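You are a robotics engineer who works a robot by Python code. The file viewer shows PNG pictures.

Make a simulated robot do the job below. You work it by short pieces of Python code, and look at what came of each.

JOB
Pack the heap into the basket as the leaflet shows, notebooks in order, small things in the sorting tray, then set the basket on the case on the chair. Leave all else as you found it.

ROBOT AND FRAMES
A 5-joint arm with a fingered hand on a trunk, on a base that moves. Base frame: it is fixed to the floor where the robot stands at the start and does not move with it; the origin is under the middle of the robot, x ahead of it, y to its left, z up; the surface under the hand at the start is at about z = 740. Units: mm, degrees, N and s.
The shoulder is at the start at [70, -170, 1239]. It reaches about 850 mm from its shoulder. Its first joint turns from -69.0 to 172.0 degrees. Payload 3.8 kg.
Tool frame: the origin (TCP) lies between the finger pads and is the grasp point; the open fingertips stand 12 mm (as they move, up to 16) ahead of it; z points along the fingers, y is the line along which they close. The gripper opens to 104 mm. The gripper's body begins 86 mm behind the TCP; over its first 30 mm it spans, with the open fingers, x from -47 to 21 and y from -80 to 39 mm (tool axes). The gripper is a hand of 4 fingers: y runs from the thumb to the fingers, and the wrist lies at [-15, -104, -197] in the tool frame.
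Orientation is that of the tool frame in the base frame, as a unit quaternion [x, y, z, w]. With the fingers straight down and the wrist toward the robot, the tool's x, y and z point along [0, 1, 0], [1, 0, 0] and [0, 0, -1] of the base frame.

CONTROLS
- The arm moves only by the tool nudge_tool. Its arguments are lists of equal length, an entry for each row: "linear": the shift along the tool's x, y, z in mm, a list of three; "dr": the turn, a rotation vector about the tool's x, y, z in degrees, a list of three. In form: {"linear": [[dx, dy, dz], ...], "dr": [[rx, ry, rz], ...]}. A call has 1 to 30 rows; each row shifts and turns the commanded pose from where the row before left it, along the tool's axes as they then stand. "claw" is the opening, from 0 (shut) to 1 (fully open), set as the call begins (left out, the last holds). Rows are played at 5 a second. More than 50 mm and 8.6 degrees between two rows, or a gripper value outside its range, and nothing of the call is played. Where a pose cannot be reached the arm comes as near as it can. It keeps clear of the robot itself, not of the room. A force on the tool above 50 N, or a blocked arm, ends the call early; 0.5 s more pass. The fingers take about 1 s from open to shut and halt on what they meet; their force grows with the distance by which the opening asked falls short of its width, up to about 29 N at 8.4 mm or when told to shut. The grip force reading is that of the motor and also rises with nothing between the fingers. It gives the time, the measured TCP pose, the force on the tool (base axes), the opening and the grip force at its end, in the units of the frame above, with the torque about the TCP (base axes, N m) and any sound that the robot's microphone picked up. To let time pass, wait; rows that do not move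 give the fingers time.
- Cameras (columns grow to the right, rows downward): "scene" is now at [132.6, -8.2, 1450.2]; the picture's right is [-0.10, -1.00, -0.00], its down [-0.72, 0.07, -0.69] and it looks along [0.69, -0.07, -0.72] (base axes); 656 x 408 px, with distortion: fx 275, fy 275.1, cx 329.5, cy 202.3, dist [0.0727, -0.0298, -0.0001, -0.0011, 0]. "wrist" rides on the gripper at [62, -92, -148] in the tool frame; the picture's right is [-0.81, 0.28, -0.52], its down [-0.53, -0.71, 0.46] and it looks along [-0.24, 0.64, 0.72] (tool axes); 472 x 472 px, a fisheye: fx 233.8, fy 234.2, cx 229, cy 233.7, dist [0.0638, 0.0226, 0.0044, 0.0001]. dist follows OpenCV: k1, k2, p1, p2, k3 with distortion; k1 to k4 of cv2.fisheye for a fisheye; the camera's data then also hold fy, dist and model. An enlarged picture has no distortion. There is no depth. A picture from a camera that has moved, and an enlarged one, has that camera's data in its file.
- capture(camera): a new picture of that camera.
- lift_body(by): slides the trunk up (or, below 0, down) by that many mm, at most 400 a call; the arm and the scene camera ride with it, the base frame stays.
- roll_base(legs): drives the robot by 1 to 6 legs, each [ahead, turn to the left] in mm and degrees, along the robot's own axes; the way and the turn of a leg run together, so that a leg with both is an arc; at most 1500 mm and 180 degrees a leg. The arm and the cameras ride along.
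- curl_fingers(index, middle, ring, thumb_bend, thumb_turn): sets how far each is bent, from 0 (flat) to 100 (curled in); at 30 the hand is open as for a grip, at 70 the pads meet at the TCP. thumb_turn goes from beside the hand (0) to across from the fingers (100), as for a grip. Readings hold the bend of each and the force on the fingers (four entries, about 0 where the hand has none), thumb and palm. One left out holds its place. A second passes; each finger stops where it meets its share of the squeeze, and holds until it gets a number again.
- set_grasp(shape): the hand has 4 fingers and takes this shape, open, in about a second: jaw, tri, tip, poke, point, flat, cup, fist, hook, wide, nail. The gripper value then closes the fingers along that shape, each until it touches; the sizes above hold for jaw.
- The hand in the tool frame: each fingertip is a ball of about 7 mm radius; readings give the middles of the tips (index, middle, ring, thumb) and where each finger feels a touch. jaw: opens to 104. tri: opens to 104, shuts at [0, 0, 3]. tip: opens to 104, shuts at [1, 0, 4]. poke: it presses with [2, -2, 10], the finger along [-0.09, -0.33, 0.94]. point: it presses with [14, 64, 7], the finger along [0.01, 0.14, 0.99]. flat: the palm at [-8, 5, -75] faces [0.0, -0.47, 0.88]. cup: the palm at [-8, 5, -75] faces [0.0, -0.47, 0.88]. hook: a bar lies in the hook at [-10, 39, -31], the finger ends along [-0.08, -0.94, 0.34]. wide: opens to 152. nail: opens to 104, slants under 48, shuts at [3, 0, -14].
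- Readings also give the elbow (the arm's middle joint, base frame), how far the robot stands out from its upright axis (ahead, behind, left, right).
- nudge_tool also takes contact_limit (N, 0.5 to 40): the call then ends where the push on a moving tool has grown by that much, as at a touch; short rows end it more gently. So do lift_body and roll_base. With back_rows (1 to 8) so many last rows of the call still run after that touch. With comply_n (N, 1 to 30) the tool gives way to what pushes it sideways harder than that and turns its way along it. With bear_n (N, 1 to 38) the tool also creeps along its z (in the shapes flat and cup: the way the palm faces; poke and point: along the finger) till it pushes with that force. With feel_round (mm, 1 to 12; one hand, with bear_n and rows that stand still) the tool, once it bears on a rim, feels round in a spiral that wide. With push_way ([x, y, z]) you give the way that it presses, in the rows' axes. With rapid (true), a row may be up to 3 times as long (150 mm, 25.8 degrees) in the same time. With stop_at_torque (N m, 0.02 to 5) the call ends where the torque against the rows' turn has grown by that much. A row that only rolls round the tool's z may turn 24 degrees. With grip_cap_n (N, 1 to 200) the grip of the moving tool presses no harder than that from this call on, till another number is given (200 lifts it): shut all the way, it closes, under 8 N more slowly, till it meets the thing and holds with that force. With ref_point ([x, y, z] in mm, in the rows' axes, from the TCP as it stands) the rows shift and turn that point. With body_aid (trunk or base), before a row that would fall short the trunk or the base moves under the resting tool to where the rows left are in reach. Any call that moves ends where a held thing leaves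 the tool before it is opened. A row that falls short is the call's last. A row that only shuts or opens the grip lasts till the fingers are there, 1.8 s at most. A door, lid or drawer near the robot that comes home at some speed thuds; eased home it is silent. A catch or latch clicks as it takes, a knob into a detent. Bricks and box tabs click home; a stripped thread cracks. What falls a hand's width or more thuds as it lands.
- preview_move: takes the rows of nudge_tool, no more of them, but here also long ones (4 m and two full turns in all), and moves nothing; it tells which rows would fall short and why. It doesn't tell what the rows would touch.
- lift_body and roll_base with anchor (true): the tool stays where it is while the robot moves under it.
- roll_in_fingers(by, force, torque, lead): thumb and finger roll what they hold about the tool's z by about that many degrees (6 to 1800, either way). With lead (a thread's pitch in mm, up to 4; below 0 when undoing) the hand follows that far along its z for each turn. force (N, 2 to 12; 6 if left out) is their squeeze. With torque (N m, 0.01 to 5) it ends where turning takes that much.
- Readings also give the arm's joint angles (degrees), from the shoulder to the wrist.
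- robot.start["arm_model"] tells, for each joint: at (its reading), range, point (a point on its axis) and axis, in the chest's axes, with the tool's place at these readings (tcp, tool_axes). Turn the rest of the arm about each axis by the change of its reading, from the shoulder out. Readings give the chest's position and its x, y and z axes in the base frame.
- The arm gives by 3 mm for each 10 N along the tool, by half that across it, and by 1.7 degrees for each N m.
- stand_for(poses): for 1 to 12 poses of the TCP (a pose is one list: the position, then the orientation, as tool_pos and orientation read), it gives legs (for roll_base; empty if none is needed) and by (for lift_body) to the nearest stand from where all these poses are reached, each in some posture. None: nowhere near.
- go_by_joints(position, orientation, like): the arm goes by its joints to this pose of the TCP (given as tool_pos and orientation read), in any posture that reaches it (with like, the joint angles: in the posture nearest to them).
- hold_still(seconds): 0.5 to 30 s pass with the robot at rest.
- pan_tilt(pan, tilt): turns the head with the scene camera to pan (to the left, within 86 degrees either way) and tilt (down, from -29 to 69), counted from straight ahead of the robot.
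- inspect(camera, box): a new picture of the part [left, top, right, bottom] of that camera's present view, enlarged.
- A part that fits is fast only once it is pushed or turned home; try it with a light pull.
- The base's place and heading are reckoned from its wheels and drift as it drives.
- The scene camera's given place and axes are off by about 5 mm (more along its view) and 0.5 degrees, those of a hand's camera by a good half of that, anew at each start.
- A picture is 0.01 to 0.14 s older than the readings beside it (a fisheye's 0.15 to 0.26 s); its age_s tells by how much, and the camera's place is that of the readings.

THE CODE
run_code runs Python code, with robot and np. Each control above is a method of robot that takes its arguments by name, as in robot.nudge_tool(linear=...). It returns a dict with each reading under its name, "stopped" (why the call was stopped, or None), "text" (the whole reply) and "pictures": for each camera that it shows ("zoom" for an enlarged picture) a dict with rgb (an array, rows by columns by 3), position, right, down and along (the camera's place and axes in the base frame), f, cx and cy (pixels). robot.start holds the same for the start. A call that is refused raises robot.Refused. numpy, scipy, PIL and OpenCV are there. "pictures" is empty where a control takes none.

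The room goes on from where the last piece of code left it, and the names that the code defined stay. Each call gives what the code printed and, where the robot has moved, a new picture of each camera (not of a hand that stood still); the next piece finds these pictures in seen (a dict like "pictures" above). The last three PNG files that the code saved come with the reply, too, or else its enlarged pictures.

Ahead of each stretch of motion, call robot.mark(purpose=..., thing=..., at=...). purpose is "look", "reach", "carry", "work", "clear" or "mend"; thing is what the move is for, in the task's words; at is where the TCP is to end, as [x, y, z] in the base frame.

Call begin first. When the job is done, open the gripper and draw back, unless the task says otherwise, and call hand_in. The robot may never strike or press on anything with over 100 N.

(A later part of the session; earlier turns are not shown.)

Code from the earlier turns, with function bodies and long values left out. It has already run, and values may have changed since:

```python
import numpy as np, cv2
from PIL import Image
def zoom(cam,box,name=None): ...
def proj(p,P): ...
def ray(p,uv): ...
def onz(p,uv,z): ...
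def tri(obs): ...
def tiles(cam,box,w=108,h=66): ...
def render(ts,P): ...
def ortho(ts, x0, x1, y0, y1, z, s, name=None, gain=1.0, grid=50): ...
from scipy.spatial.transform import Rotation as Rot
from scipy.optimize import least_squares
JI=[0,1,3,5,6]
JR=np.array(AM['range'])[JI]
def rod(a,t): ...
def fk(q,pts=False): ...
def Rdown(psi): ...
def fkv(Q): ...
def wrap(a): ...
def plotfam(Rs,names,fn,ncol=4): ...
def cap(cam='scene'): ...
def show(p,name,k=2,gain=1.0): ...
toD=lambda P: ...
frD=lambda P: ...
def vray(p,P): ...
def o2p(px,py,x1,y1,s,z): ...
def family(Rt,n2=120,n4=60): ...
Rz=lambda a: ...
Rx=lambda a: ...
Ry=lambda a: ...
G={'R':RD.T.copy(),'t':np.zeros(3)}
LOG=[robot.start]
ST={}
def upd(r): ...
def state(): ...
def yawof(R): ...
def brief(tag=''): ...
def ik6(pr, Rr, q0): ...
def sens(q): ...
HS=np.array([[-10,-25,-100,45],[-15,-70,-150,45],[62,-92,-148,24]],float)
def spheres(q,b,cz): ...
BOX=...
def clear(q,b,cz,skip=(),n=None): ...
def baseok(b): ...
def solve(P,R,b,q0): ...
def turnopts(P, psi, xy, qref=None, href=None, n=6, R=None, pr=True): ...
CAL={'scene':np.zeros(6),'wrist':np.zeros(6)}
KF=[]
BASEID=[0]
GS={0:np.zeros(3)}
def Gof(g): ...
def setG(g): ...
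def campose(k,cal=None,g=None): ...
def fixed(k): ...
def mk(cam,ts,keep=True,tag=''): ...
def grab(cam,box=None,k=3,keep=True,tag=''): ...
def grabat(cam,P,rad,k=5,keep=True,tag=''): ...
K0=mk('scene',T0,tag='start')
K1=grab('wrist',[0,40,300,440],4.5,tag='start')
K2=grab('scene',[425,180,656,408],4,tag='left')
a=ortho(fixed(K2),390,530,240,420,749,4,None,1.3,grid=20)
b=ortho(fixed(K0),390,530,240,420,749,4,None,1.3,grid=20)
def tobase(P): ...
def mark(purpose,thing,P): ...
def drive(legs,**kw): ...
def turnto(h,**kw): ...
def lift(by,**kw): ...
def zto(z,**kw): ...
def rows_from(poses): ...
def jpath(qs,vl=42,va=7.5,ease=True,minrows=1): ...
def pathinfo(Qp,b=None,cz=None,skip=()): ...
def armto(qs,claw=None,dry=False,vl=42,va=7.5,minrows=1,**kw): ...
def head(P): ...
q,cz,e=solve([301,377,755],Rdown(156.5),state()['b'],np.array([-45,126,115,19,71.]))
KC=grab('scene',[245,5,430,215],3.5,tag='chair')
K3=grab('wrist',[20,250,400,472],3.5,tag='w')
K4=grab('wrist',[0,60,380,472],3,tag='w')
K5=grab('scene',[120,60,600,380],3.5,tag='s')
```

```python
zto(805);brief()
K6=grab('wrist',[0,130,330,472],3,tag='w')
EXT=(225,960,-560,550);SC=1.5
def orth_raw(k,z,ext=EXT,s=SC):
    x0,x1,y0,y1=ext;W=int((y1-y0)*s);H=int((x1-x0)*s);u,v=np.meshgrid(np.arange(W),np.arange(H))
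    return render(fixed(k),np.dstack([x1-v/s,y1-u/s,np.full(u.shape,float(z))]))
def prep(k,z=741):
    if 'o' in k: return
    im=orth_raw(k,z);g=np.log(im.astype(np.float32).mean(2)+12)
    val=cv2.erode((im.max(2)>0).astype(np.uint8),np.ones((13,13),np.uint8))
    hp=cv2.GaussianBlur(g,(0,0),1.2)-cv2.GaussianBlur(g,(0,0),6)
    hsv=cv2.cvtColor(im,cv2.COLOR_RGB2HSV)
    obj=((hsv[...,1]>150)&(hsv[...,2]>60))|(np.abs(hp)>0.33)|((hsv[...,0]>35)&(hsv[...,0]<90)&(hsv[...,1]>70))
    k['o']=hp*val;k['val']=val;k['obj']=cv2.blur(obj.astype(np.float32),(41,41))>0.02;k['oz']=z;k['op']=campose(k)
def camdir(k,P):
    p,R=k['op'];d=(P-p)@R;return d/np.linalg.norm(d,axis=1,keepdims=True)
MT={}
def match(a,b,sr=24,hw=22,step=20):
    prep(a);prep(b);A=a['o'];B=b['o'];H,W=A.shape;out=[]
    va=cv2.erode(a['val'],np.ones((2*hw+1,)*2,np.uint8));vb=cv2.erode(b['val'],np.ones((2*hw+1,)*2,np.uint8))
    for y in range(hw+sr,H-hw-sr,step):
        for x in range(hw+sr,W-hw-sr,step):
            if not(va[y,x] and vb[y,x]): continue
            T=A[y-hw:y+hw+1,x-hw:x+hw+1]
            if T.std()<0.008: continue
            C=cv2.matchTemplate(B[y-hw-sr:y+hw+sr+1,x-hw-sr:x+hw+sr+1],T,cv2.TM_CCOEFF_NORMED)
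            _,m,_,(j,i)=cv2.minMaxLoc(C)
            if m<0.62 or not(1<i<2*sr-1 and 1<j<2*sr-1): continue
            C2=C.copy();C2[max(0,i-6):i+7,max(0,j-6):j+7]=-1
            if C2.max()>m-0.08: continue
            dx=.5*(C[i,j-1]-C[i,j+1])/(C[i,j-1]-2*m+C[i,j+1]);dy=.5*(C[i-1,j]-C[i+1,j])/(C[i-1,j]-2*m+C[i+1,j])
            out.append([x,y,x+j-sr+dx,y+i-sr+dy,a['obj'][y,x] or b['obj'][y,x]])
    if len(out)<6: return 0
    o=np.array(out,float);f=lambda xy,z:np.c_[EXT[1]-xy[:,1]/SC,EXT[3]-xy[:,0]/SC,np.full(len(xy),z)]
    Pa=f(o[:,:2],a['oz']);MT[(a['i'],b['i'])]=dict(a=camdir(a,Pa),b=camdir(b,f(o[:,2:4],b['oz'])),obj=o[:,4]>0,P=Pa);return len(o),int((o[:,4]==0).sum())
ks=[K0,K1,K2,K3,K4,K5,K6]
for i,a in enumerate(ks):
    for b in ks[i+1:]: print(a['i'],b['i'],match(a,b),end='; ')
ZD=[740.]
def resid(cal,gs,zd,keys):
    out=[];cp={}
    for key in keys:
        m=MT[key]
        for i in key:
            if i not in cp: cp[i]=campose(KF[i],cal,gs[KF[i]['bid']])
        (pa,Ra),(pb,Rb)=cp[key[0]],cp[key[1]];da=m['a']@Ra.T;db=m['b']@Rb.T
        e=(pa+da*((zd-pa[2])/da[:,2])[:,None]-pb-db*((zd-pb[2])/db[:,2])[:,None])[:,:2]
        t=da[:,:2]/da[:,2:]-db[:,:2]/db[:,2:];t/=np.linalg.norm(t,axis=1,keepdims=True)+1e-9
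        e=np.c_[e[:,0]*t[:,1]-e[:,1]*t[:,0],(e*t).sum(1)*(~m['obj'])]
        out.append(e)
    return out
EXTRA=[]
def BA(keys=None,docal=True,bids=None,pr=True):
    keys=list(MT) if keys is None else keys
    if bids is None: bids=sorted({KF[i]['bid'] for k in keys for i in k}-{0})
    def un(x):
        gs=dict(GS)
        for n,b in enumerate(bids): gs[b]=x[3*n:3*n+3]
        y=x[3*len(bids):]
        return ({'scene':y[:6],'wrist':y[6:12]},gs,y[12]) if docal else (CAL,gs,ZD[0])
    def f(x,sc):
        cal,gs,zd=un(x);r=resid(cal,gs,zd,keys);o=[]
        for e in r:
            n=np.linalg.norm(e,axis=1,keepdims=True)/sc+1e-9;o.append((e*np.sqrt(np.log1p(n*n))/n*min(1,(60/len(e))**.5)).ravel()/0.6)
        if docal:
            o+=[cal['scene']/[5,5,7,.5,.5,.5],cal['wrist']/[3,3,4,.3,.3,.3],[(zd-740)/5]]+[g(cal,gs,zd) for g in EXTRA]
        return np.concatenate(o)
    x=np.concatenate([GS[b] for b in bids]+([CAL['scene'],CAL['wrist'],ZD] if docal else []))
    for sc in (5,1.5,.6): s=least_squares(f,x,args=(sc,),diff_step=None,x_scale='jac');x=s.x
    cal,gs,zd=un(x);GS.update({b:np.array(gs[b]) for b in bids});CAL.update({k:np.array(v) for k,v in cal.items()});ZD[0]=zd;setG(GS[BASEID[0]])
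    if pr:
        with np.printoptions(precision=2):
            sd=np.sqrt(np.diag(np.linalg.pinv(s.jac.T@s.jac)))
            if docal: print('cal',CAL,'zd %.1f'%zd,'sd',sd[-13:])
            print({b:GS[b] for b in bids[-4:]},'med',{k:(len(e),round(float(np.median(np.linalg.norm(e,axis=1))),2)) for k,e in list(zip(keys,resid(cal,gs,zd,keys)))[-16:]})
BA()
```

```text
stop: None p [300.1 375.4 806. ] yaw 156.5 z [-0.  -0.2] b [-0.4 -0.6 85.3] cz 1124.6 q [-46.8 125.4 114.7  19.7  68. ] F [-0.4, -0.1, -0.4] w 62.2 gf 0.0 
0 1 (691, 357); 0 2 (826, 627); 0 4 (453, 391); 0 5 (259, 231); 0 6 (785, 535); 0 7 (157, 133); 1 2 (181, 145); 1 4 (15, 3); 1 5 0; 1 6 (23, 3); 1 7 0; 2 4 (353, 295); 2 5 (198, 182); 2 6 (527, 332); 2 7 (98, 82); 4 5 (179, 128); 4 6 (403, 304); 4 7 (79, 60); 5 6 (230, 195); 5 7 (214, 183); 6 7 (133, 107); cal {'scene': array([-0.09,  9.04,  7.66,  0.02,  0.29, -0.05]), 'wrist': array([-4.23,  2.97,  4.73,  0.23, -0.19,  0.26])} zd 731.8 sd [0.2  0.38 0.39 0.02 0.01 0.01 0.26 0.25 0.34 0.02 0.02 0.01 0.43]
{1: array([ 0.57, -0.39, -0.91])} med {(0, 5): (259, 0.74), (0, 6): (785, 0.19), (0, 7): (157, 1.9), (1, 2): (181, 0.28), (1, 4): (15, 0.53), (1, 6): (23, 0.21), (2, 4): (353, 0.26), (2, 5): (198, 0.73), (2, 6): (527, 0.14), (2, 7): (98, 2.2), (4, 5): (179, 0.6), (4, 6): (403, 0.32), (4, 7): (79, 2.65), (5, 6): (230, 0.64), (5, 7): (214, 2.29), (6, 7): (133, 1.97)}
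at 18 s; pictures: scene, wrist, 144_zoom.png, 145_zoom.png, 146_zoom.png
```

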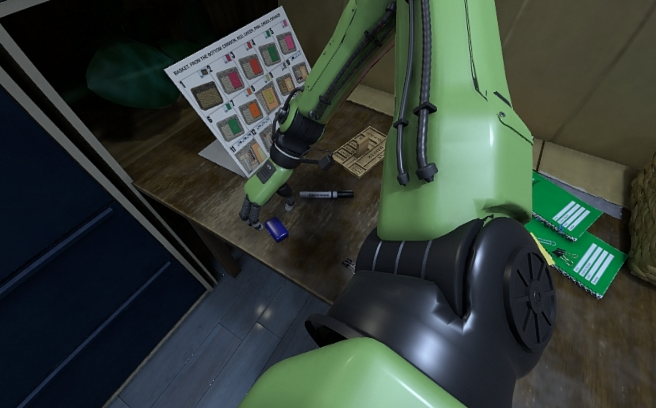

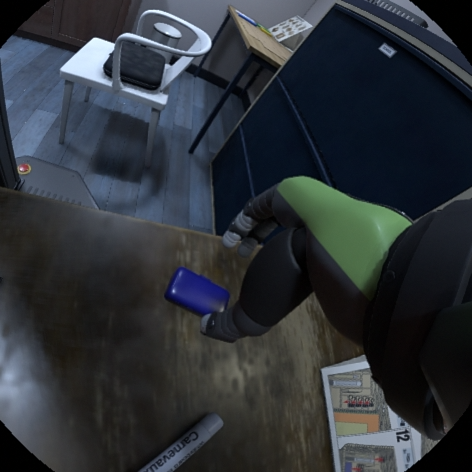

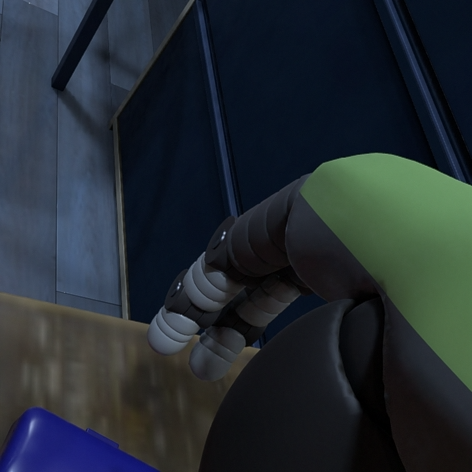

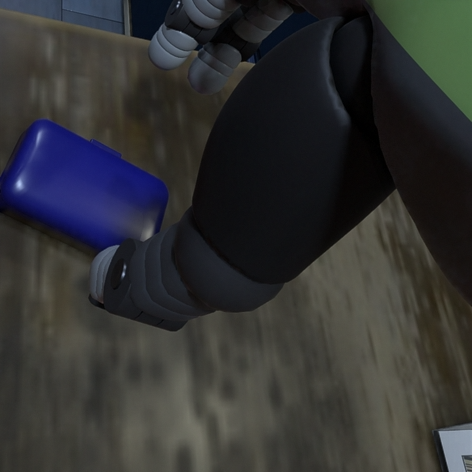

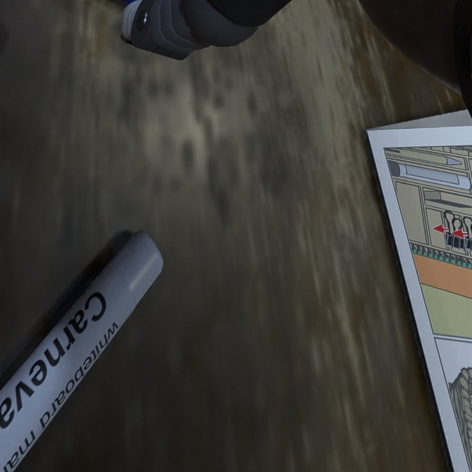

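```python
def tipsD(r=None,g=None):
    r=r or ST['r'];R_,t_=(G['R'],G['t']) if g is None else Gof(g)
    return (np.array(r['fingertips'])@Rot.from_quat(r['orientation']).as_matrix().T+r['tool_pos'])@R_.T+t_
def view(k,P,rad,px=500,gain=1.3,up=None):
    # virtual pinhole view centred on P
    p,R=campose(k);d=np.array(P,float)-p;L=np.linalg.norm(d);z=d/L
    x=np.cross(R[:,1],z) if up is None else np.cross(z,up);x/=np.linalg.norm(x);y=np.cross(z,x)
    f=px/2*L/rad;u,v=np.meshgrid(np.arange(px)-px/2,np.arange(px)-px/2)
    im=render(fixed(k),p+(z+u[...,None]/f*x+v[...,None]/f*y)*L)
    im=(255*np.clip(im/255.*gain,0,1)**0.7).astype(np.uint8).copy()
    return dict(rgb=im,position=p,right=x,down=y,along=z,f=f,cx=px/2,cy=px/2,k=k,op=(p,R))
def circ(v,P,r=7,col=(255,0,0)):
    for X in np.atleast_2d(P):
        uv=proj(v,X)[0];cv2.circle(v['rgb'],(int(round(uv[0]*8)),int(round(uv[1]*8))),int(8*r*v['f']/np.linalg.norm(X-v['position'])),col,1,cv2.LINE_AA,3)
def poly(v,P,col=(255,255,0),closed=True):
    cv2.polylines(v['rgb'],[np.round(proj(v,P)*8).astype(np.int32)],closed,col,1,cv2.LINE_AA,3)
def save(vs,name='a.png'): Image.fromarray(np.hstack([v['rgb'] if isinstance(v,dict) else v for v in vs])).save(name)
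CB={k:v.copy() for k,v in CAL.items()}
T=tipsD()
K6b=grabat('wrist',state()['p'],45,6,keep=False)
K7=grabat('scene',state()['p']-[0,0,30],90,6,tag='s')
CAL['wrist']=np.zeros(6);CAL['scene']=np.zeros(6)
vs=[view(K6b,(T[0]+T[1])/2,25,500,2),view(K6b,T[3],25,500,2),view(K7,state()['p'],60,500,2)]
for v in vs: circ(v,T[[0,1,3]])
CAL.update(CB)
for v in vs:
    p,R=campose(v['k']);p0,R0=v['op'];circ(v,(T[[0,1,3]]-p)@R@R0.T+p0,7,(0,255,0))
save(vs)
```

```text
at 18 s; pictures: a.png
```

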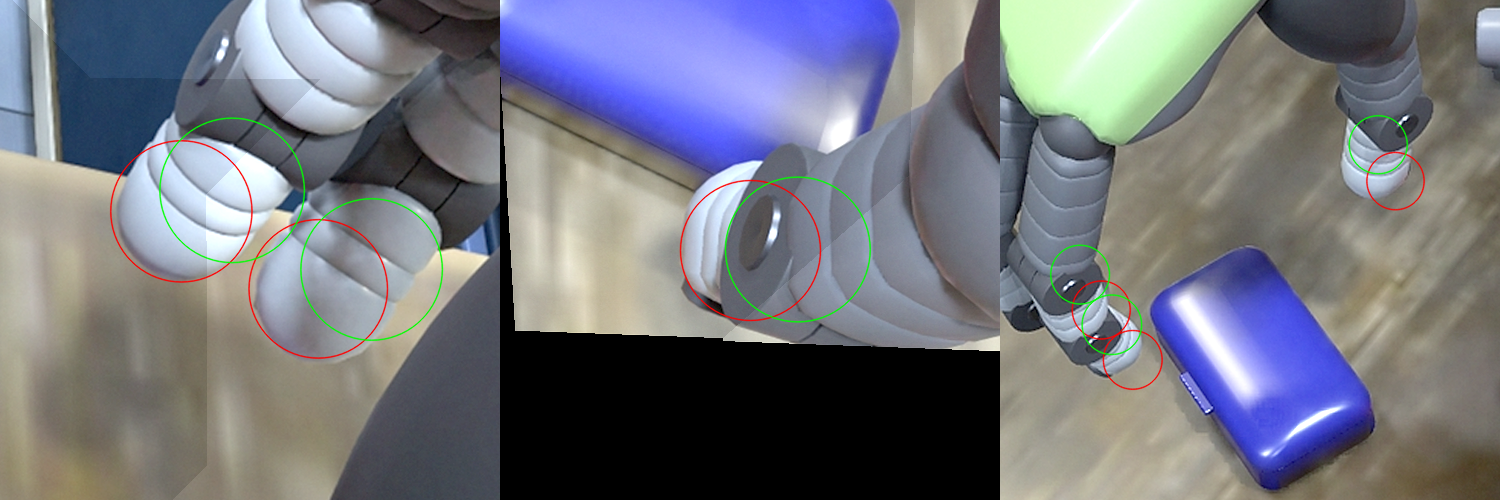

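```python
for r in LOG[1:]:
    p,R=fk(np.array(r['joint angles'])[JI]);C=np.array(r['chest axes']).T
    print(np.array(r['tool_pos'])-(C@p+r['chest position']),r['chest position'],r['tool_pos'],np.round(np.degrees(Rot.from_matrix((C@R).T@Rot.from_quat(r['orientation']).as_matrix()).as_rotvec()),2))
for k in (K1,K3,K4,K6):
    r=k['r'];Rt=Rot.from_quat(r['orientation']).as_matrix();print(Rt.T@(k['tiles'][0]['position']-r['tool_pos']))
TIPOBS=[]
def addtip(v,uv,n,sig):
    k=v['k'];d=ray(v,uv)[0]@v['op'][1];r=k['r']
    X=np.array(r['fingertips'])[n]@Rot.from_quat(r['orientation']).as_matrix().T+r['tool_pos']
    TIPOBS.append((k['cam'],(X-k['tiles'][0]['position'])@k['Rc'],d,sig))
addtip(vs[0],(185,211),0,.5);addtip(vs[0],(325,293),1,.5);addtip(vs[1],(253,250),3,.8);addtip(vs[2],(372,170),3,1.5);addtip(vs[2],(113,348),0,1.5)
def tipres(cal,gs,zd):
    o=[]
    for cam,X,d,sig in TIPOBS:
        c=cal[cam];Y=(X-c[:3])@Rot.from_rotvec(np.radians(c[3:])).as_matrix();o.append(np.cross(Y,d)/sig)
    return np.concatenate(o)
EXTRA[:]=[tipres]
NZ={}
def campose(k,cal=None,g=None,nz=None):
    t=k['tiles'][0];d=(cal or CAL)[k['cam']];R_,t_=Gof(GS[k['bid']] if g is None else g)
    n=NZ.get(k.get('i'),np.zeros(6)) if nz is None else nz
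    Rc=k['Rc'];return R_@(t['position']+Rc@d[:3])+t_+n[:3],R_@Rc@Rot.from_rotvec(np.radians(d[3:]+n[3:])).as_matrix()
def pres(m,A,B,zd):
    (pa,Ra),(pb,Rb)=A,B;da=m['a']@Ra.T;db=m['b']@Rb.T
    e=(pa+da*((zd-pa[2])/da[:,2])[:,None]-pb-db*((zd-pb[2])/db[:,2])[:,None])[:,:2]
    t=da[:,:2]/da[:,2:]-db[:,:2]/db[:,2:];t/=np.linalg.norm(t,axis=1,keepdims=True)+1e-9
    return np.c_[e[:,0]*t[:,1]-e[:,1]*t[:,0],(e*t).sum(1)*(~m['obj'])]
ZPRI=[740,4.]
def BA(keys=None,docal=True,free=None,pr=True):
    keys=list(MT) if keys is None else keys
    ids=sorted({i for k in keys for i in k});free=ids if free is None else free
    bids=sorted({KF[i]['bid'] for i in free}-{0});nb=3*len(bids);nn=6*len(free)
    M={}
    for k in keys:
        m=MT[k];s=np.linspace(0,len(m['a'])-1,min(120,len(m['a']))).astype(int);M[k]={a:m[a][s] for a in('a','b','obj')}
    def un(x):
        gs=dict(GS);nz=dict(NZ)
        for n,b in enumerate(bids): gs[b]=x[3*n:3*n+3]
        for n,i in enumerate(free): nz[i]=x[nb+6*n:nb+6*n+6]
        y=x[nb+nn:]
        return ({'scene':y[:6],'wrist':y[6:12]},gs,y[12],nz) if docal else (CAL,gs,ZD[0],nz)
    def rr(x):
        cal,gs,zd,nz=un(x);cp={i:campose(KF[i],cal,gs[KF[i]['bid']],nz.get(i,np.zeros(6))) for i in ids}
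        return [pres(M[k],cp[k[0]],cp[k[1]],zd) for k in keys]
    def f(x,sc):
        cal,gs,zd,nz=un(x);o=[]
        for e in rr(x):
            n=np.linalg.norm(e,axis=1,keepdims=True)/sc+1e-9;o.append((e*np.sqrt(np.log1p(n*n))/n*min(1,(30/len(e))**.5)).ravel()/0.4)
        o+=[nz[i]/[.6,.6,.6,.08,.08,.08] for i in free]
        if docal: o+=[cal['scene']/[5,5,7,.5,.5,.5],cal['wrist']/[3,3,4,.3,.3,.3],[(zd-ZPRI[0])/ZPRI[1]]]+[g(cal,gs,zd) for g in EXTRA]
        return np.concatenate(o)
    x=np.concatenate([GS[b] for b in bids]+[NZ.get(i,np.zeros(6)) for i in free]+([CAL['scene'],CAL['wrist'],ZD] if docal else []))
    for sc in (5,1.5,.6): s=least_squares(f,x,args=(sc,),x_scale='jac',max_nfev=15);x=s.x
    cal,gs,zd,nz=un(x);GS.update({b:np.array(gs[b]) for b in bids});NZ.update({i:np.array(nz[i]) for i in free});CAL.update({k:np.array(v) for k,v in cal.items()});ZD[0]=zd;setG(GS[BASEID[0]])
    if pr:
        with np.printoptions(precision=2):
            if docal: print('cal',CAL,'zd %.1f'%zd,'sd',np.sqrt(np.diag(np.linalg.pinv(s.jac.T@s.jac)))[-13:])
            print({b:GS[b] for b in bids[-3:]},'med',{k:(len(e),round(float(np.median(np.linalg.norm(e,axis=1))),2)) for k,e in list(zip(keys,rr(x)))[-12:]});print({i:NZ[i] for i in free[-7:]})
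CAL['wrist']=np.zeros(6);CAL['scene']=np.zeros(6);ZD[0]=740.
for a in (K0,K4,K5,K6): print(match(a,K7),end=' ')
BA()
Image.new('RGB',(8,8)).save('a.png')
```

```text
[ 0.1 -1.  -1. ] [0.5, 0.4, 1240.1] [493.6, -342.2, 904.4] [ 0. -0.  0.]
[ 0.7  0.5 -0.9] [0.8, 0.8, 1240.1] [512.0, 314.2, 903.9] [-0.2  0.1 -0. ]
[-0.1  0.2 -1.2] [0.8, 0.6, 1240.1] [512.2, 313.8, 903.8] [-0.1  0.1 -0.1]
[ 0.4 -0.4 -1.5] [-0.5, 0.1, 1238.8] [404.9, 257.5, 921.0] [ 0.1 -0.1 -0.1]
[ 0.3 -0.4 -1.3] [-0.7, 0.0, 1238.8] [405.2, 257.6, 921.4] [-0.   0.1 -0. ]
[ 1.  -0.1 -1.7] [-0.6, -0.4, 1124.6] [406.0, 257.2, 806.0] [ 0.1  0.1 -0.1]
[  61.9  -92.8 -147.7]
[  62.9  -93.1 -149.3]
[  60.5  -92.4 -150.2]
[  62.8  -91.7 -147.9]
(90, 59) (51, 46) (103, 68) (64, 58) cal {'scene': array([-1.2 ,  4.19,  0.79,  0.02,  0.47,  0.13]), 'wrist': array([-0.38, -0.04, -1.37,  0.09, -0.02,  0.36])} zd 739.5 sd [0.51 0.67 0.94 0.05 0.05 0.07 0.33 0.34 0.77 0.06 0.06 0.07 0.99]
{1: array([ 0.85, -0.3 , -0.86])} med {(2, 6): (120, 0.13), (2, 7): (98, 0.26), (4, 5): (120, 0.22), (4, 6): (120, 0.28), (4, 7): (79, 0.34), (5, 6): (120, 0.2), (5, 7): (120, 0.25), (6, 7): (120, 0.28), (0, 8): (90, 0.23), (5, 8): (51, 0.22), (6, 8): (103, 0.23), (7, 8): (64, 0.46)}
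{1: array([-0.26,  0.23,  0.68, -0.06,  0.  ,  0.  ]), 2: array([-0.03, -0.42, -0.14, -0.06, -0.05,  0.02]), 4: array([ 0.21,  0.14, -0.21,  0.  ,  0.03,  0.04]), 5: array([-0.23, -0.67, -1.33,  0.03, -0.03,  0.07]), 6: array([-0.37, -0.09, -0.06,  0.  ,  0.  ,  0.02]), 7: array([ 0.34,  0.64,  0.9 ,  0.03,  0.  , -0.08]), 8: array([ 0.05, -0.02, -0.03, -0.02, -0.02, -0.01])}
at 18 s; pictures: a.png
```

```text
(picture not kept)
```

```python
def rortho(k,c,ang,hx,hy,z,s=6,gain=1.3,grid=10):
    # image up = direction ang, centred at c
    W=int(2*hy*s);H=int(2*hx*s);u,v=np.meshgrid(np.arange(W),np.arange(H));R=Rz(ang)
    P=np.dstack([hx-v/s,hy-u/s,np.zeros(u.shape)])@R.T+[c[0],c[1],z]
    im=(255*np.clip(render(fixed(k),P)/255.*gain,0,1)**0.7).astype(np.uint8).copy()
    if grid:
        for x in np.arange(-(hx//grid)*grid,hx+1,grid):
            cv2.putText(im,'%d'%x,(1,int((hx-x)*s)-2),0,0.35,(255,255,0),1)
            for y in np.arange(-(hy//grid)*grid,hy+1,grid): cv2.drawMarker(im,(int(round((hy-y)*s)),int(round((hx-x)*s))),(255,0,0) if x==0 and y==0 else (0,255,255),cv2.MARKER_CROSS,5,1)
        for y in np.arange(-(hy//grid)*grid,hy+1,grid): cv2.putText(im,'%d'%y,(int((hy-y)*s)+2,10),0,0.35,(255,255,0),1)
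    return im
save([rortho(k,[301,378],156.5,30,40,749.5,5,1.6) for k in (K6,K4,K7,K2)],'a.png')
save([rortho(k,[664,320],-14,110,75,749.5,4,1.3) for k in (K0,K5,K3)],'b.png')
```

```text
at 18 s; pictures: a.png, b.png
```

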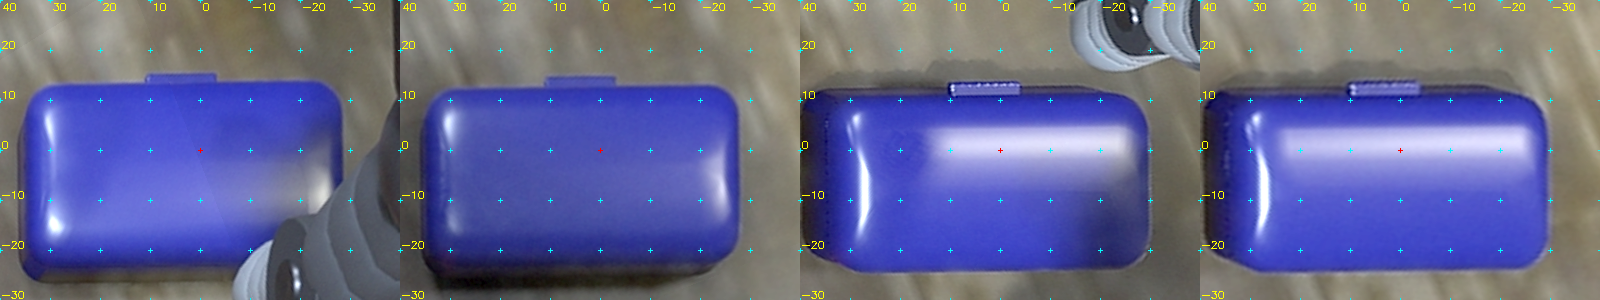

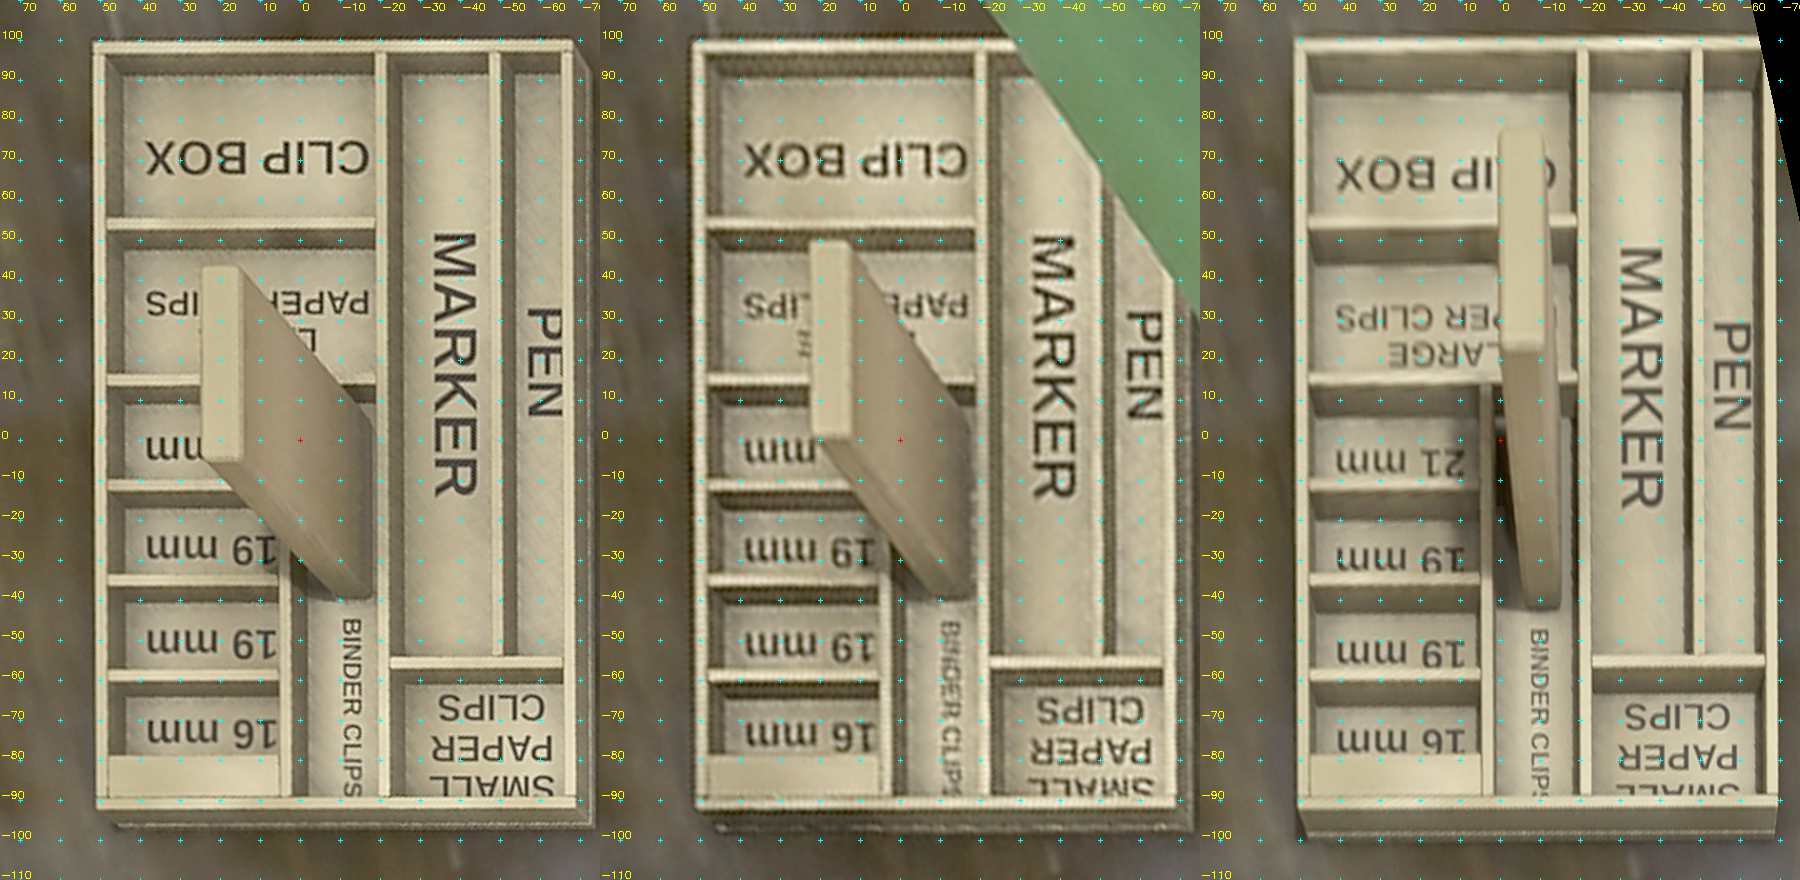

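```python
MT_=np.array([62,-92.3,-148.3])
MR_=Rot.from_matrix([Rot.from_quat(k['r']['orientation']).as_matrix().T@k['Rc'] for k in (K1,K3,K4,K6)]).mean().as_matrix()
for n,j in enumerate((0,1,3)):
    c,X,d,s_=TIPOBS[n];TIPOBS[n]=(c,(np.array(K6b['r']['fingertips'])[j]-MT_)@MR_,d,s_)
BA(pr=False);print(CAL,ZD)
def toolpose(k):
    p,R=campose(k);d=CAL['wrist'];Rc=R@Rot.from_rotvec(np.radians(d[3:])).as_matrix().T;Rt=Rc@MR_.T
    return p-Rc@d[:3]-Rt@MT_,Rt
def adjust(P,R,k=None,claw=None,go=True,**kw):
    # bring the TCP over P (x,y) with rotation R; returns the trunk shift still needed
    s=state();p0,R0=(s['p'],s['R']) if k is None else toolpose(k)
    if k is not None: p0=np.r_[p0[:2],(p0[2]+s['p'][2])/2]
    pm,Rm=fk(s['q']);C=Rz(s['b'][2]);dR=C.T@R@R0.T@C
    pr=pm+C.T@(np.array(P,float)-p0);q,e=ik6(pr,dR@Rm,s['q']);dz=fk(q)[0][2]-pm[2]
    print('adjust',np.array(P)-p0,'rot',np.degrees(Rot.from_matrix(R@R0.T).as_rotvec()),'dq',q-s['q'],'dz %.1f e %.2f'%(dz,e))
    if go: armto(q,claw=claw,**kw)
    return q
def loc(c,ang,x,y): return np.array(c[:2],float)+(Rz(ang)@[x,y,0])[:2]
print(toolpose(K6)[0],state()['p'])
Pb=np.r_[loc([301,378],156.5,-5+0.3,3.6),757.5]
mark('reach','clip box',Pb)
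adjust(Pb,Rdown(157),K6,claw=0.52);brief()
zto(757.5,contact_limit=6);brief()
def grip(claw,cap=None,n=1,**kw):
    if cap is not None: kw['grip_cap_n']=cap
    return upd(robot.nudge_tool(linear=[[0,0,0]]*n,dr=[[0,0,0]]*n,claw=float(claw),**kw))
k=grabat('wrist',Pb,35,3,keep=False);print(toolpose(k)[0])
save([view(k,Pb,50,500,2)])
```

```text
{'scene': array([-1.1,  4.2,  0.7,  0. ,  0.4,  0.1]), 'wrist': array([-0.6, -0.5, -1.4,  0.1, -0. ,  0.3])} [np.float64(739.7867459228828)]
[306.  371.3 806.8] [306.6 370.7 806. ]
adjust [ -2.2   1.5 -48.9] rot [ 0.  -0.1  1.3] dq [ 0.5  0.9 -0.   1.  -0.2] dz 5.0 e 0.00
rows 2 z 808..813 tilt max 0 clear (71, 'desk', 11)
 stop: None p [304.7 372.3 810. ] yaw 156.7 z [-0.1 -0.1] b [ 1.7 -0.3 84.4] cz 1122.1 q [-46.2 126.2 114.6  20.8  68. ] F [0.7, 0.1, 0.8] w 46.9 gf 0.0 
 stop: None p [304.4 372.7 758.2] yaw 157.2 z [0. 0.] b [ 0.6 -0.  84.4] cz 1071.4 q [-46.4 126.3 114.5  21.   67.6] F [0.1, 0.1, -0.1] w 53.1 gf 0.1 
[305.5 372.9 758.4]
at 22 s; pictures: scene, wrist, a.png
```

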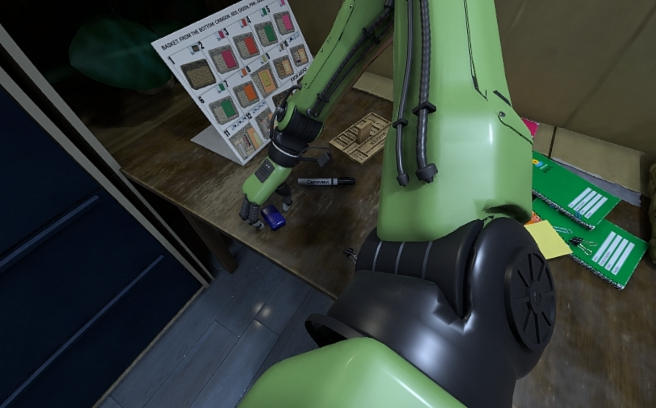

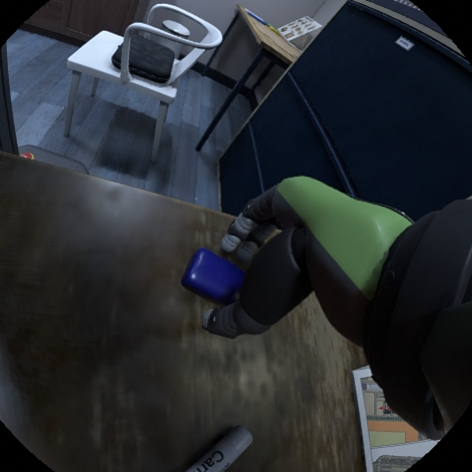

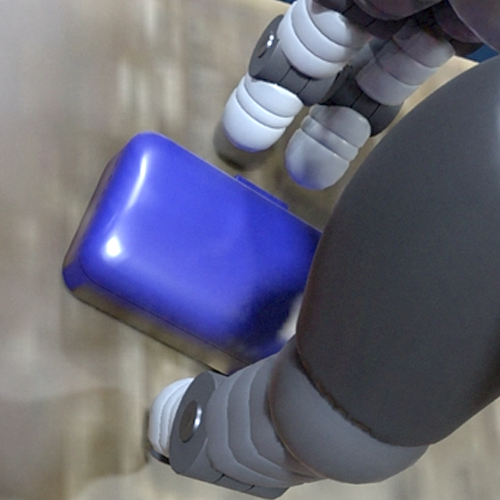

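```python
grip(0,8);brief();print(ST['r']['fingertips'],ST['r']['finger forces'])
TR=dict(c=np.array([664.,320.]),a=-14.,z=749.5)
def slot(x,y,z): return np.r_[loc(TR['c'],TR['a'],x,y),z]
Ps=slot(75,14.9,761)
q,cz,e=solve(Ps,Rdown(-14),state()['b'],np.array([30,42,35,-62,75.]));print(Ps,q,cz,e,sens(q))
Qp=jpath([state()['q'],q]);pathinfo(Qp,cz=cz+70)
p,R,_=fkv(Qp);print(np.c_[(p@Rz(state()['b'][2]).T)+[0,0,cz+70],np.degrees(np.arccos(-R[:,2,2]))][::3])
armto(q,dry=True)
Image.new('RGB',(8,8)).save('a.png')
```

```text
stop: None p [304.4 372.7 758.2] yaw 157.2 z [0. 0.] b [ 0.6 -0.  84.4] cz 1071.4 q [-46.4 126.3 114.5  21.   67.6] F [-0.3, 0.4, 1.5] w 32.7 gf 8.1 
[[9.2, 22.2, 4.2], [-8.6, 22.3, 3.5], [-24.8, -7.0, -56.9], [0.5, -25.7, 2.9]] [2.5, 2.3, 0.1, 0.0, 4.6, 0.0]
[740.4 316.3 761. ] [ 33.7  44.   17.1 -48.2  74. ] 1281.4603245841563 1.2516840749943184e-11 (np.float64(8.291517344111488), np.float64(11.861724871133653))
rows 30 z 831..1221 tilt max 48 clear (33, 'wall', 12)
[[ 303.5  372.1 1038.9    0.1]
 [ 367.3  436.9 1065.4   11.5]
 [ 464.1  496.1 1114.2   25. ]
 [ 572.7  520.2 1167.6   36.3]
 [ 686.9  505.3 1209.6   44.4]
 [ 791.   456.2 1220.2   47.8]
 [ 868.3  389.  1185.8   45.7]
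 [ 902.7  326.6 1104.1   37.8]
 [ 880.7  293.   991.2   25. ]
 [ 811.7  296.9  889.5   10.8]
 [ 739.7  316.3  831.     0. ]]
rows 30 z 551..941 tilt max 48 clear (-49, 'desk', 7)
would fall short: row 14, 16, 17, 19, 21, 24, 29 (row 14: the arm can't take that pose from this posture; short by 31.0 mm and 6.0 degrees; another posture of the arm reaches the last pose; with body_aid the robot looks for a place from which the rows are in reach)
fingertips at the last pose, as now bent (base frame): [[825.0, 66.0, 546.0], [816.0, 50.0, 546.0], [782.0, 52.0, 607.0], [780.0, 84.0
at 24 s; pictures: scene, wrist, a.png
```

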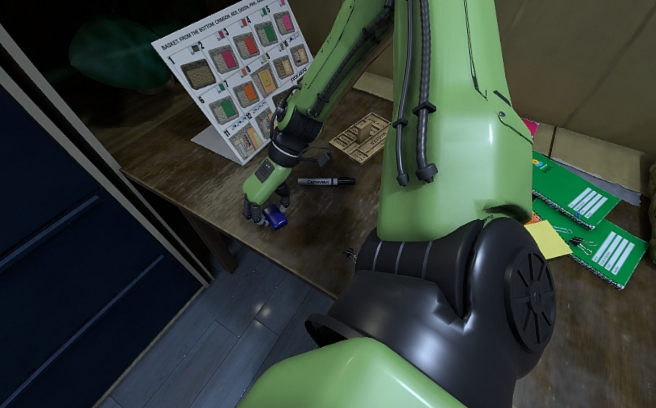

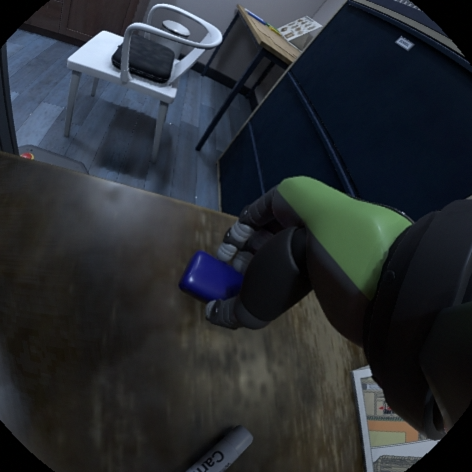

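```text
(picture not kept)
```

```python
def smin(q):
    p0,R0=fk(q);J=np.zeros((6,5))
    for i in range(5):
        d=np.zeros(5);d[i]=.01;p,R=fk(q+d);J[:3,i]=(p-p0)/.01*57.3/300;J[3:,i]=Rot.from_matrix(R@R0.T).as_rotvec()/.01*57.3
    return np.linalg.svd(J)[1][-1]
print([round(smin(x),2) for x in Qp])
def spheresv(Q,b,cz):
    p,R,P=fkv(Q);S=[];r=[]
    for t in (.5,1): S.append(P[:,1]+(P[:,2]-P[:,1])*t);r.append(62)
    for t in (.33,.66,1): S.append(P[:,2]+(P[:,3]-P[:,2])*t);r.append(52)
    for h in HS: S.append(p+R@h[:3]);r.append(h[3])
    for h in HELD: S.append(p+R@np.array(h[:3],float));r.append(h[3])
    S=np.stack(S,1)@Rz(b[2]).T+[b[0],b[1],cz];return S,np.array(r,float),p,R
HELD=[[0,0,0,25]]
def plan(q1,cz=None,zmin=None,wt=1.0,n=14,b=None,q0=None,up=None,mar=35):
    s=state();b=s['b'] if b is None else b;cz=s['cz'] if cz is None else cz;q0=s['q'] if q0 is None else q0
    L=np.linspace(q0,q1,n+1);t=np.linspace(0,1,n+1);Bs=np.array([np.sin(np.pi*t*j) for j in (1,2,3)]).T
    p0,R0=fk(q0);p1,R1=fk(q1);up=R0.T@[0,0,1] if up is None else up
    if zmin is None: zmin=min(p0[2],p1[2])+cz
    def f(x):
        Q=L+Bs@x.reshape(3,5);S,r,p,R=spheresv(Q,b,cz);o=[np.diff(Q,axis=0).ravel()/8,np.diff(p,axis=0).ravel()/25,((R@up)[:,:2]*57.3/15*wt).ravel()]
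        o.append(np.maximum(0,zmin-p[:,2]-cz)/3);o.append(np.maximum(0,6-np.minimum(Q-JR[:,0],JR[:,1]-Q))[1:-1].ravel())
        for lo,hi in BOX.values():
            d=np.linalg.norm(np.maximum(np.maximum(np.array(lo)-S,S-np.array(hi)),0),axis=2)-r;o.append(np.maximum(0,mar-d)[1:-1].ravel()/4)
        return np.concatenate(o)
    x=least_squares(f,np.zeros(15),max_nfev=60).x
    t=np.linspace(0,1,25);Bs=np.array([np.sin(np.pi*t*j) for j in (1,2,3)]).T
    return (np.linspace(q0,q1,25)+Bs@x.reshape(3,5))[1:]
def jpath(qs,vl=42,va=7.5,ease=True,minrows=1):
    qs=np.array(qs,float);m=max(4,120//len(qs));D=np.vstack([np.linspace(a,b,m,endpoint=False) for a,b in zip(qs[:-1],qs[1:])]+[qs[-1:]])
    p,R,_=fkv(D);dl=np.linalg.norm(np.diff(p,axis=0),axis=1);da=np.degrees(Rot.from_matrix(R[:-1].transpose(0,2,1)@R[1:]).magnitude())
    s=np.r_[0,np.cumsum(np.maximum(np.maximum(dl/vl,da/va),np.abs(np.diff(D,axis=0)).max(1)/VJ)+1e-9)]
    n=max(minrows,int(np.ceil(s[-1]+(1.4 if ease else 0))));w=np.ones(n)
    if ease and n>=4: w[[0,-1]]=.5;w[[1,-2]]=.8
    t=np.r_[0,np.cumsum(w)]/w.sum()*s[-1]
    return np.array([np.interp(t,s,D[:,i]) for i in range(5)]).T
VJ=10
W=plan(q,cz=cz+70);Qp=jpath(np.vstack([state()['q'],W]));pathinfo(Qp,cz=cz+70)
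p,R,_=fkv(Qp);print(np.c_[(p@Rz(state()['b'][2]).T)+[0,0,cz+70],np.degrees(np.arccos(-R[:,2,2])),Qp,[smin(x)*100 for x in Qp]][::2])
armto(W,dry=True)
Image.new('RGB',(8,8)).save('a.png')
```

```text
[np.float64(0.44), np.float64(0.44), np.float64(0.44), np.float64(0.43), np.float64(0.43), np.float64(0.43), np.float64(0.42), np.float64(0.42), np.float64(0.41), np.float64(0.4), np.float64(0.38), np.float64(0.35), np.float64(0.32), np.float64(0.29), np.float64(0.26), np.float64(0.23), np.float64(0.2), np.float64(0.17), np.float64(0.15), np.float64(0.14), np.float64(0.14), np.float64(0.14), np.float64(0.14), np.float64(0.15), np.float64(0.15), np.float64(0.15), np.float64(0.15), np.float64(0.15), np.float64(0.15), np.float64(0.15), np.float64(0.15)]
rows 25 z 831..1039 tilt max 16 clear (87, 'desk', 11)
[[ 303.5  372.1 1038.9    0.1  -46.4  126.3  114.5   21.    67.6   44.2]
 [ 330.   377.1 1018.9    1.3  -47.8  120.   112.3   16.8   69.2   43.6]
 [ 374.2  375.9  988.8    3.   -49.2  110.4  109.1   10.6   71.6   42.8]
 [ 419.7  368.   962.2    4.8  -49.1  100.4  105.8    4.8   73.5   42.1]
 [ 464.5  358.1  939.7    7.3  -47.2   90.3  102.5   -0.9   75.    41.5]
 [ 507.9  349.7  920.    10.2  -43.3   80.4   98.7   -6.9   75.8   37.2]
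 [ 549.8  344.1  901.    13.1  -37.5   70.9   94.3  -13.5   76.1   33.6]
 [ 591.3  342.1  882.    15.2  -29.8   62.4   88.5  -21.    75.9   32.3]
 [ 631.3  342.5  862.5   15.8  -20.4   55.1   80.9  -28.9   75.2   33.3]
 [ 669.3  344.   845.2   14.6   -9.2   49.5   70.6  -36.7   74.4   32.7]
 [ 704.7  343.5  833.9   11.7    3.5   45.8   56.8  -43.    73.8   27.7]
 [ 733.7  335.1  830.7    7.4   17.3   44.2   39.6  -46.6   73.6   19.6]
 [ 742.2  320.6  831.     1.9   30.2   44.    22.   -48.    73.9   14.7]]
rows 25 z 551..759 tilt max 16 clear (-52, 'desk', 7)
every row is in reach
fingertips at the last pose, as now bent (base frame): [[825.0, 66.0, 546.0], [815.0, 51.0, 546.0], [782.0, 53.0, 607.0], [779.0, 84.0, 547.0]]
at 24 s; pictures: scene, wrist, a.png
```

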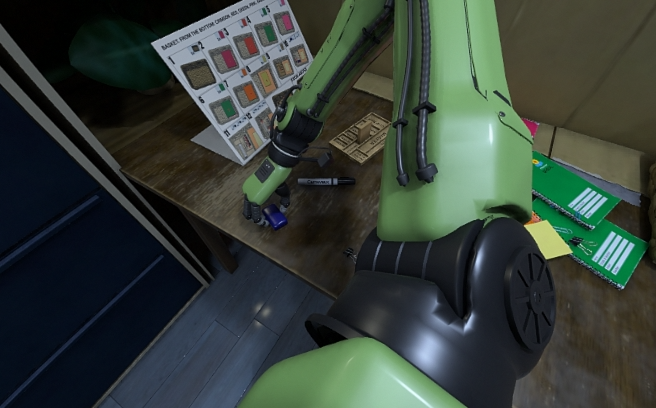

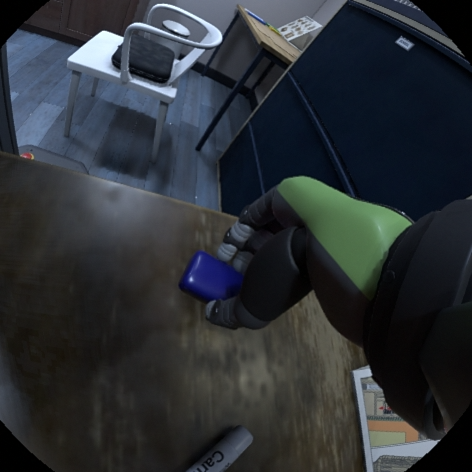

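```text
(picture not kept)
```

```python
mark('carry','clip box',Ps)
lift(cz+78-state()['cz']);brief()
armto(W);brief()
head(Ps)
zto(795);brief()
Kw=grabat('wrist',[690,310,745],90,3,tag='w');Ks=grabat('scene',[690,310,745],110,6,tag='s')
for a in (K0,K3,K5): print(match(a,Kw),match(a,Ks),end=' ')
print(match(Kw,Ks))
BA()
save([rortho(k,TR['c'],TR['a'],110,75,749.5,3.5,1.3) for k in (Kw,Ks)],'a.png')
print(toolpose(Kw)[0])
```

```text
stop: None p [ 304.3  371.6 1045. ] yaw 157.2 z [-0.1 -0.1] b [ 1.1  1.1 84.4] cz 1358.6 q [-46.3 126.3 114.6  21.   67.6] F [0.2, -0.8, -0.4] w 29.2 gf 6.9 
rows 25 z 838..1047 tilt max 16 clear (94, 'desk', 11)
 stop: None p [741.9 317.7 839.9] yaw -14.4 z [ 0.1 -0.1] b [ 1.1  1.  84.4] cz 1358.1 q [ 33.4  44.1  17.9 -49.   74.4] F [0.2, -0.2, 0.1] w 29.0 gf 5.1 
 stop: None p [742.1 315.5 793. ] yaw -14.4 z [0.1 0.1] b [ 1.8 -0.7 84.4] cz 1314.6 q [ 33.5  44.1  17.7 -48.7  74.3] F [0.2, -0.1, -0.4] w 29.0 gf 5.1 
(38, 29) (171, 123) (21, 14) (103, 93) 0 0 (10, 7)
cal {'scene': array([-1.29,  4.07,  0.46,  0.02,  0.45,  0.07]), 'wrist': array([-0.52, -0.44, -1.18,  0.12, -0.03,  0.32])} zd 739.1 sd [0.49 0.64 0.85 0.05 0.05 0.07 0.31 0.32 0.6  0.05 0.05 0.06 0.78]
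{1: array([ 1.  ,  0.13, -0.86])} med {(5, 6): (120, 0.2), (5, 7): (120, 0.25), (6, 7): (120, 0.27), (0, 8): (90, 0.24), (5, 8): (51, 0.22), (6, 8): (103, 0.23), (7, 8): (64, 0.46), (0, 9): (38, 0.26), (0, 10): (120, 0.19), (4, 9): (21, 0.23), (4, 10): (103, 0.25), (9, 10): (10, 0.4)}
{4: array([ 0.1 , -0.04, -0.25,  0.01,  0.03,  0.04]), 5: array([-0.02, -0.44, -1.33,  0.03, -0.03,  0.06]), 6: array([-0.66, -0.33, -0.03,  0.01, -0.  ,  0.02]), 7: array([ 0.58,  0.93,  0.78,  0.03, -0.  , -0.09]), 8: array([-0.06, -0.12, -0.  , -0.03, -0.02, -0.  ]), 9: array([-0.37, -0.18,  0.1 , -0.06,  0.04,  0.01]), 10: array([ 0.43,  0.18, -0.11, -0.03, -0.01, -0.02])}
[741.9 316.8 793.8]
at 36 s; pictures: scene, wrist, a.png
```

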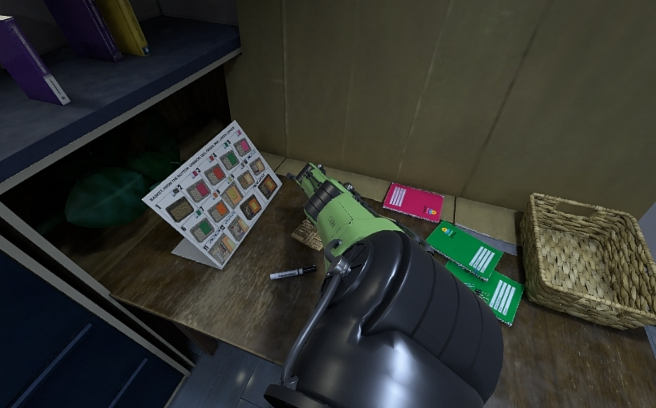

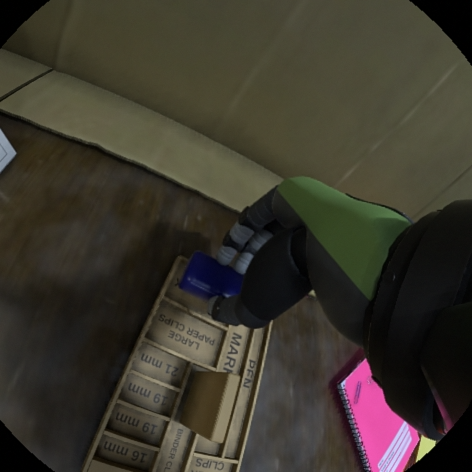

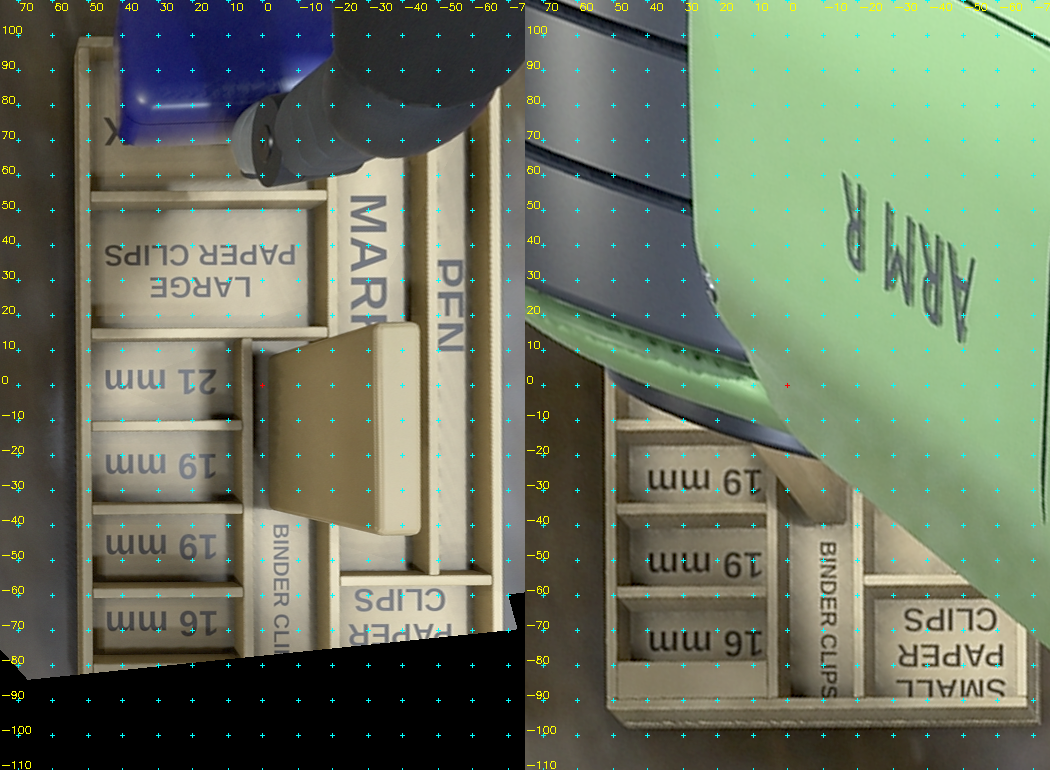

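```python
print(ST['r']['fingertips'],ST['r']['finger forces'])
pt,Rt=toolpose(Kw)
k=grabat('wrist',pt,45,4,keep=False);k['i']=Kw['i']
v=view(k,pt-[0,0,8],50,700,2.5)
def wire(v,c,R,h,col=(255,255,0)):
    C=np.array([[a,b,d] for d in(-1,1) for a,b in((-1,-1),(-1,1),(1,1),(1,-1))])*h@R.T+c
    poly(v,C[:4],col);poly(v,C[4:],col)
    for i in range(4): poly(v,C[[i,i+4]],col)
wire(v,pt+Rt@[0,-1.5,8.7],Rt,[31.5,17.5,10])
save([v])
```

```text
[[8.2, 18.2, 3.3], [-9.0, 20.1, 3.3], [-25.7, -4.1, -62.4], [0.5, -23.9, 3.2]] [1.0, 7.8, 0.1, 0.0, 3.8, 0.0]
at 36 s; pictures: a.png
```

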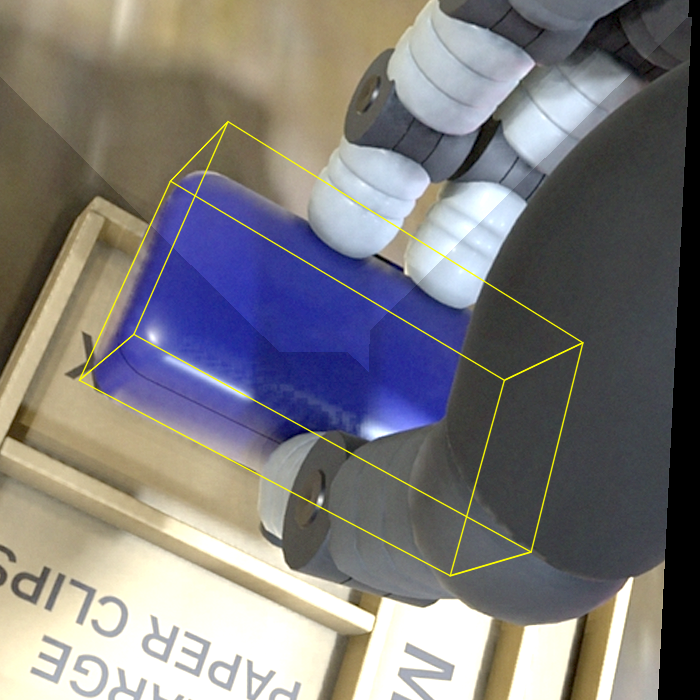

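```python
Ps=slot(78.3,15.3,768)
mark('carry','clip box',Ps)
adjust(Ps,Rdown(-14),Kw)
zto(767,contact_limit=2.5);brief()
grip(0.42);brief()
k=grabat('wrist',Ps,45,3,keep=False)
save([view(k,Ps-[0,0,15],55,600,2.5)])
```

```text
adjust [  1.8  -0.9 -25.4] rot [-0.2  0.2  0.3] dq [ 0.8  0.2 -1.2  0.5 -0.9] dz 1.7 e 0.00
rows 2 z 796..797 tilt max 0 clear (59, 'desk', 11)
 stop: None p [743.8 316.9 766.2] yaw -14.0 z [ 0.2 -0.2] b [ 0.9  0.5 84.4] cz 1286.3 q [ 33.9  44.2  16.9 -48.   73.7] F [-0.2, 1.0, -0.9] w 29.0 gf 5.0 
 stop: None p [743.5 316.7 765.7] yaw -14.0 z [ 0.2 -0.2] b [ 0.9  0.5 84.4] cz 1286.3 q [ 33.8  44.2  16.9 -48.   73.7] F [-0.4, 0.0, -0.1] w 43.6 gf 0.1
at 41 s; pictures: scene, wrist, a.png
```

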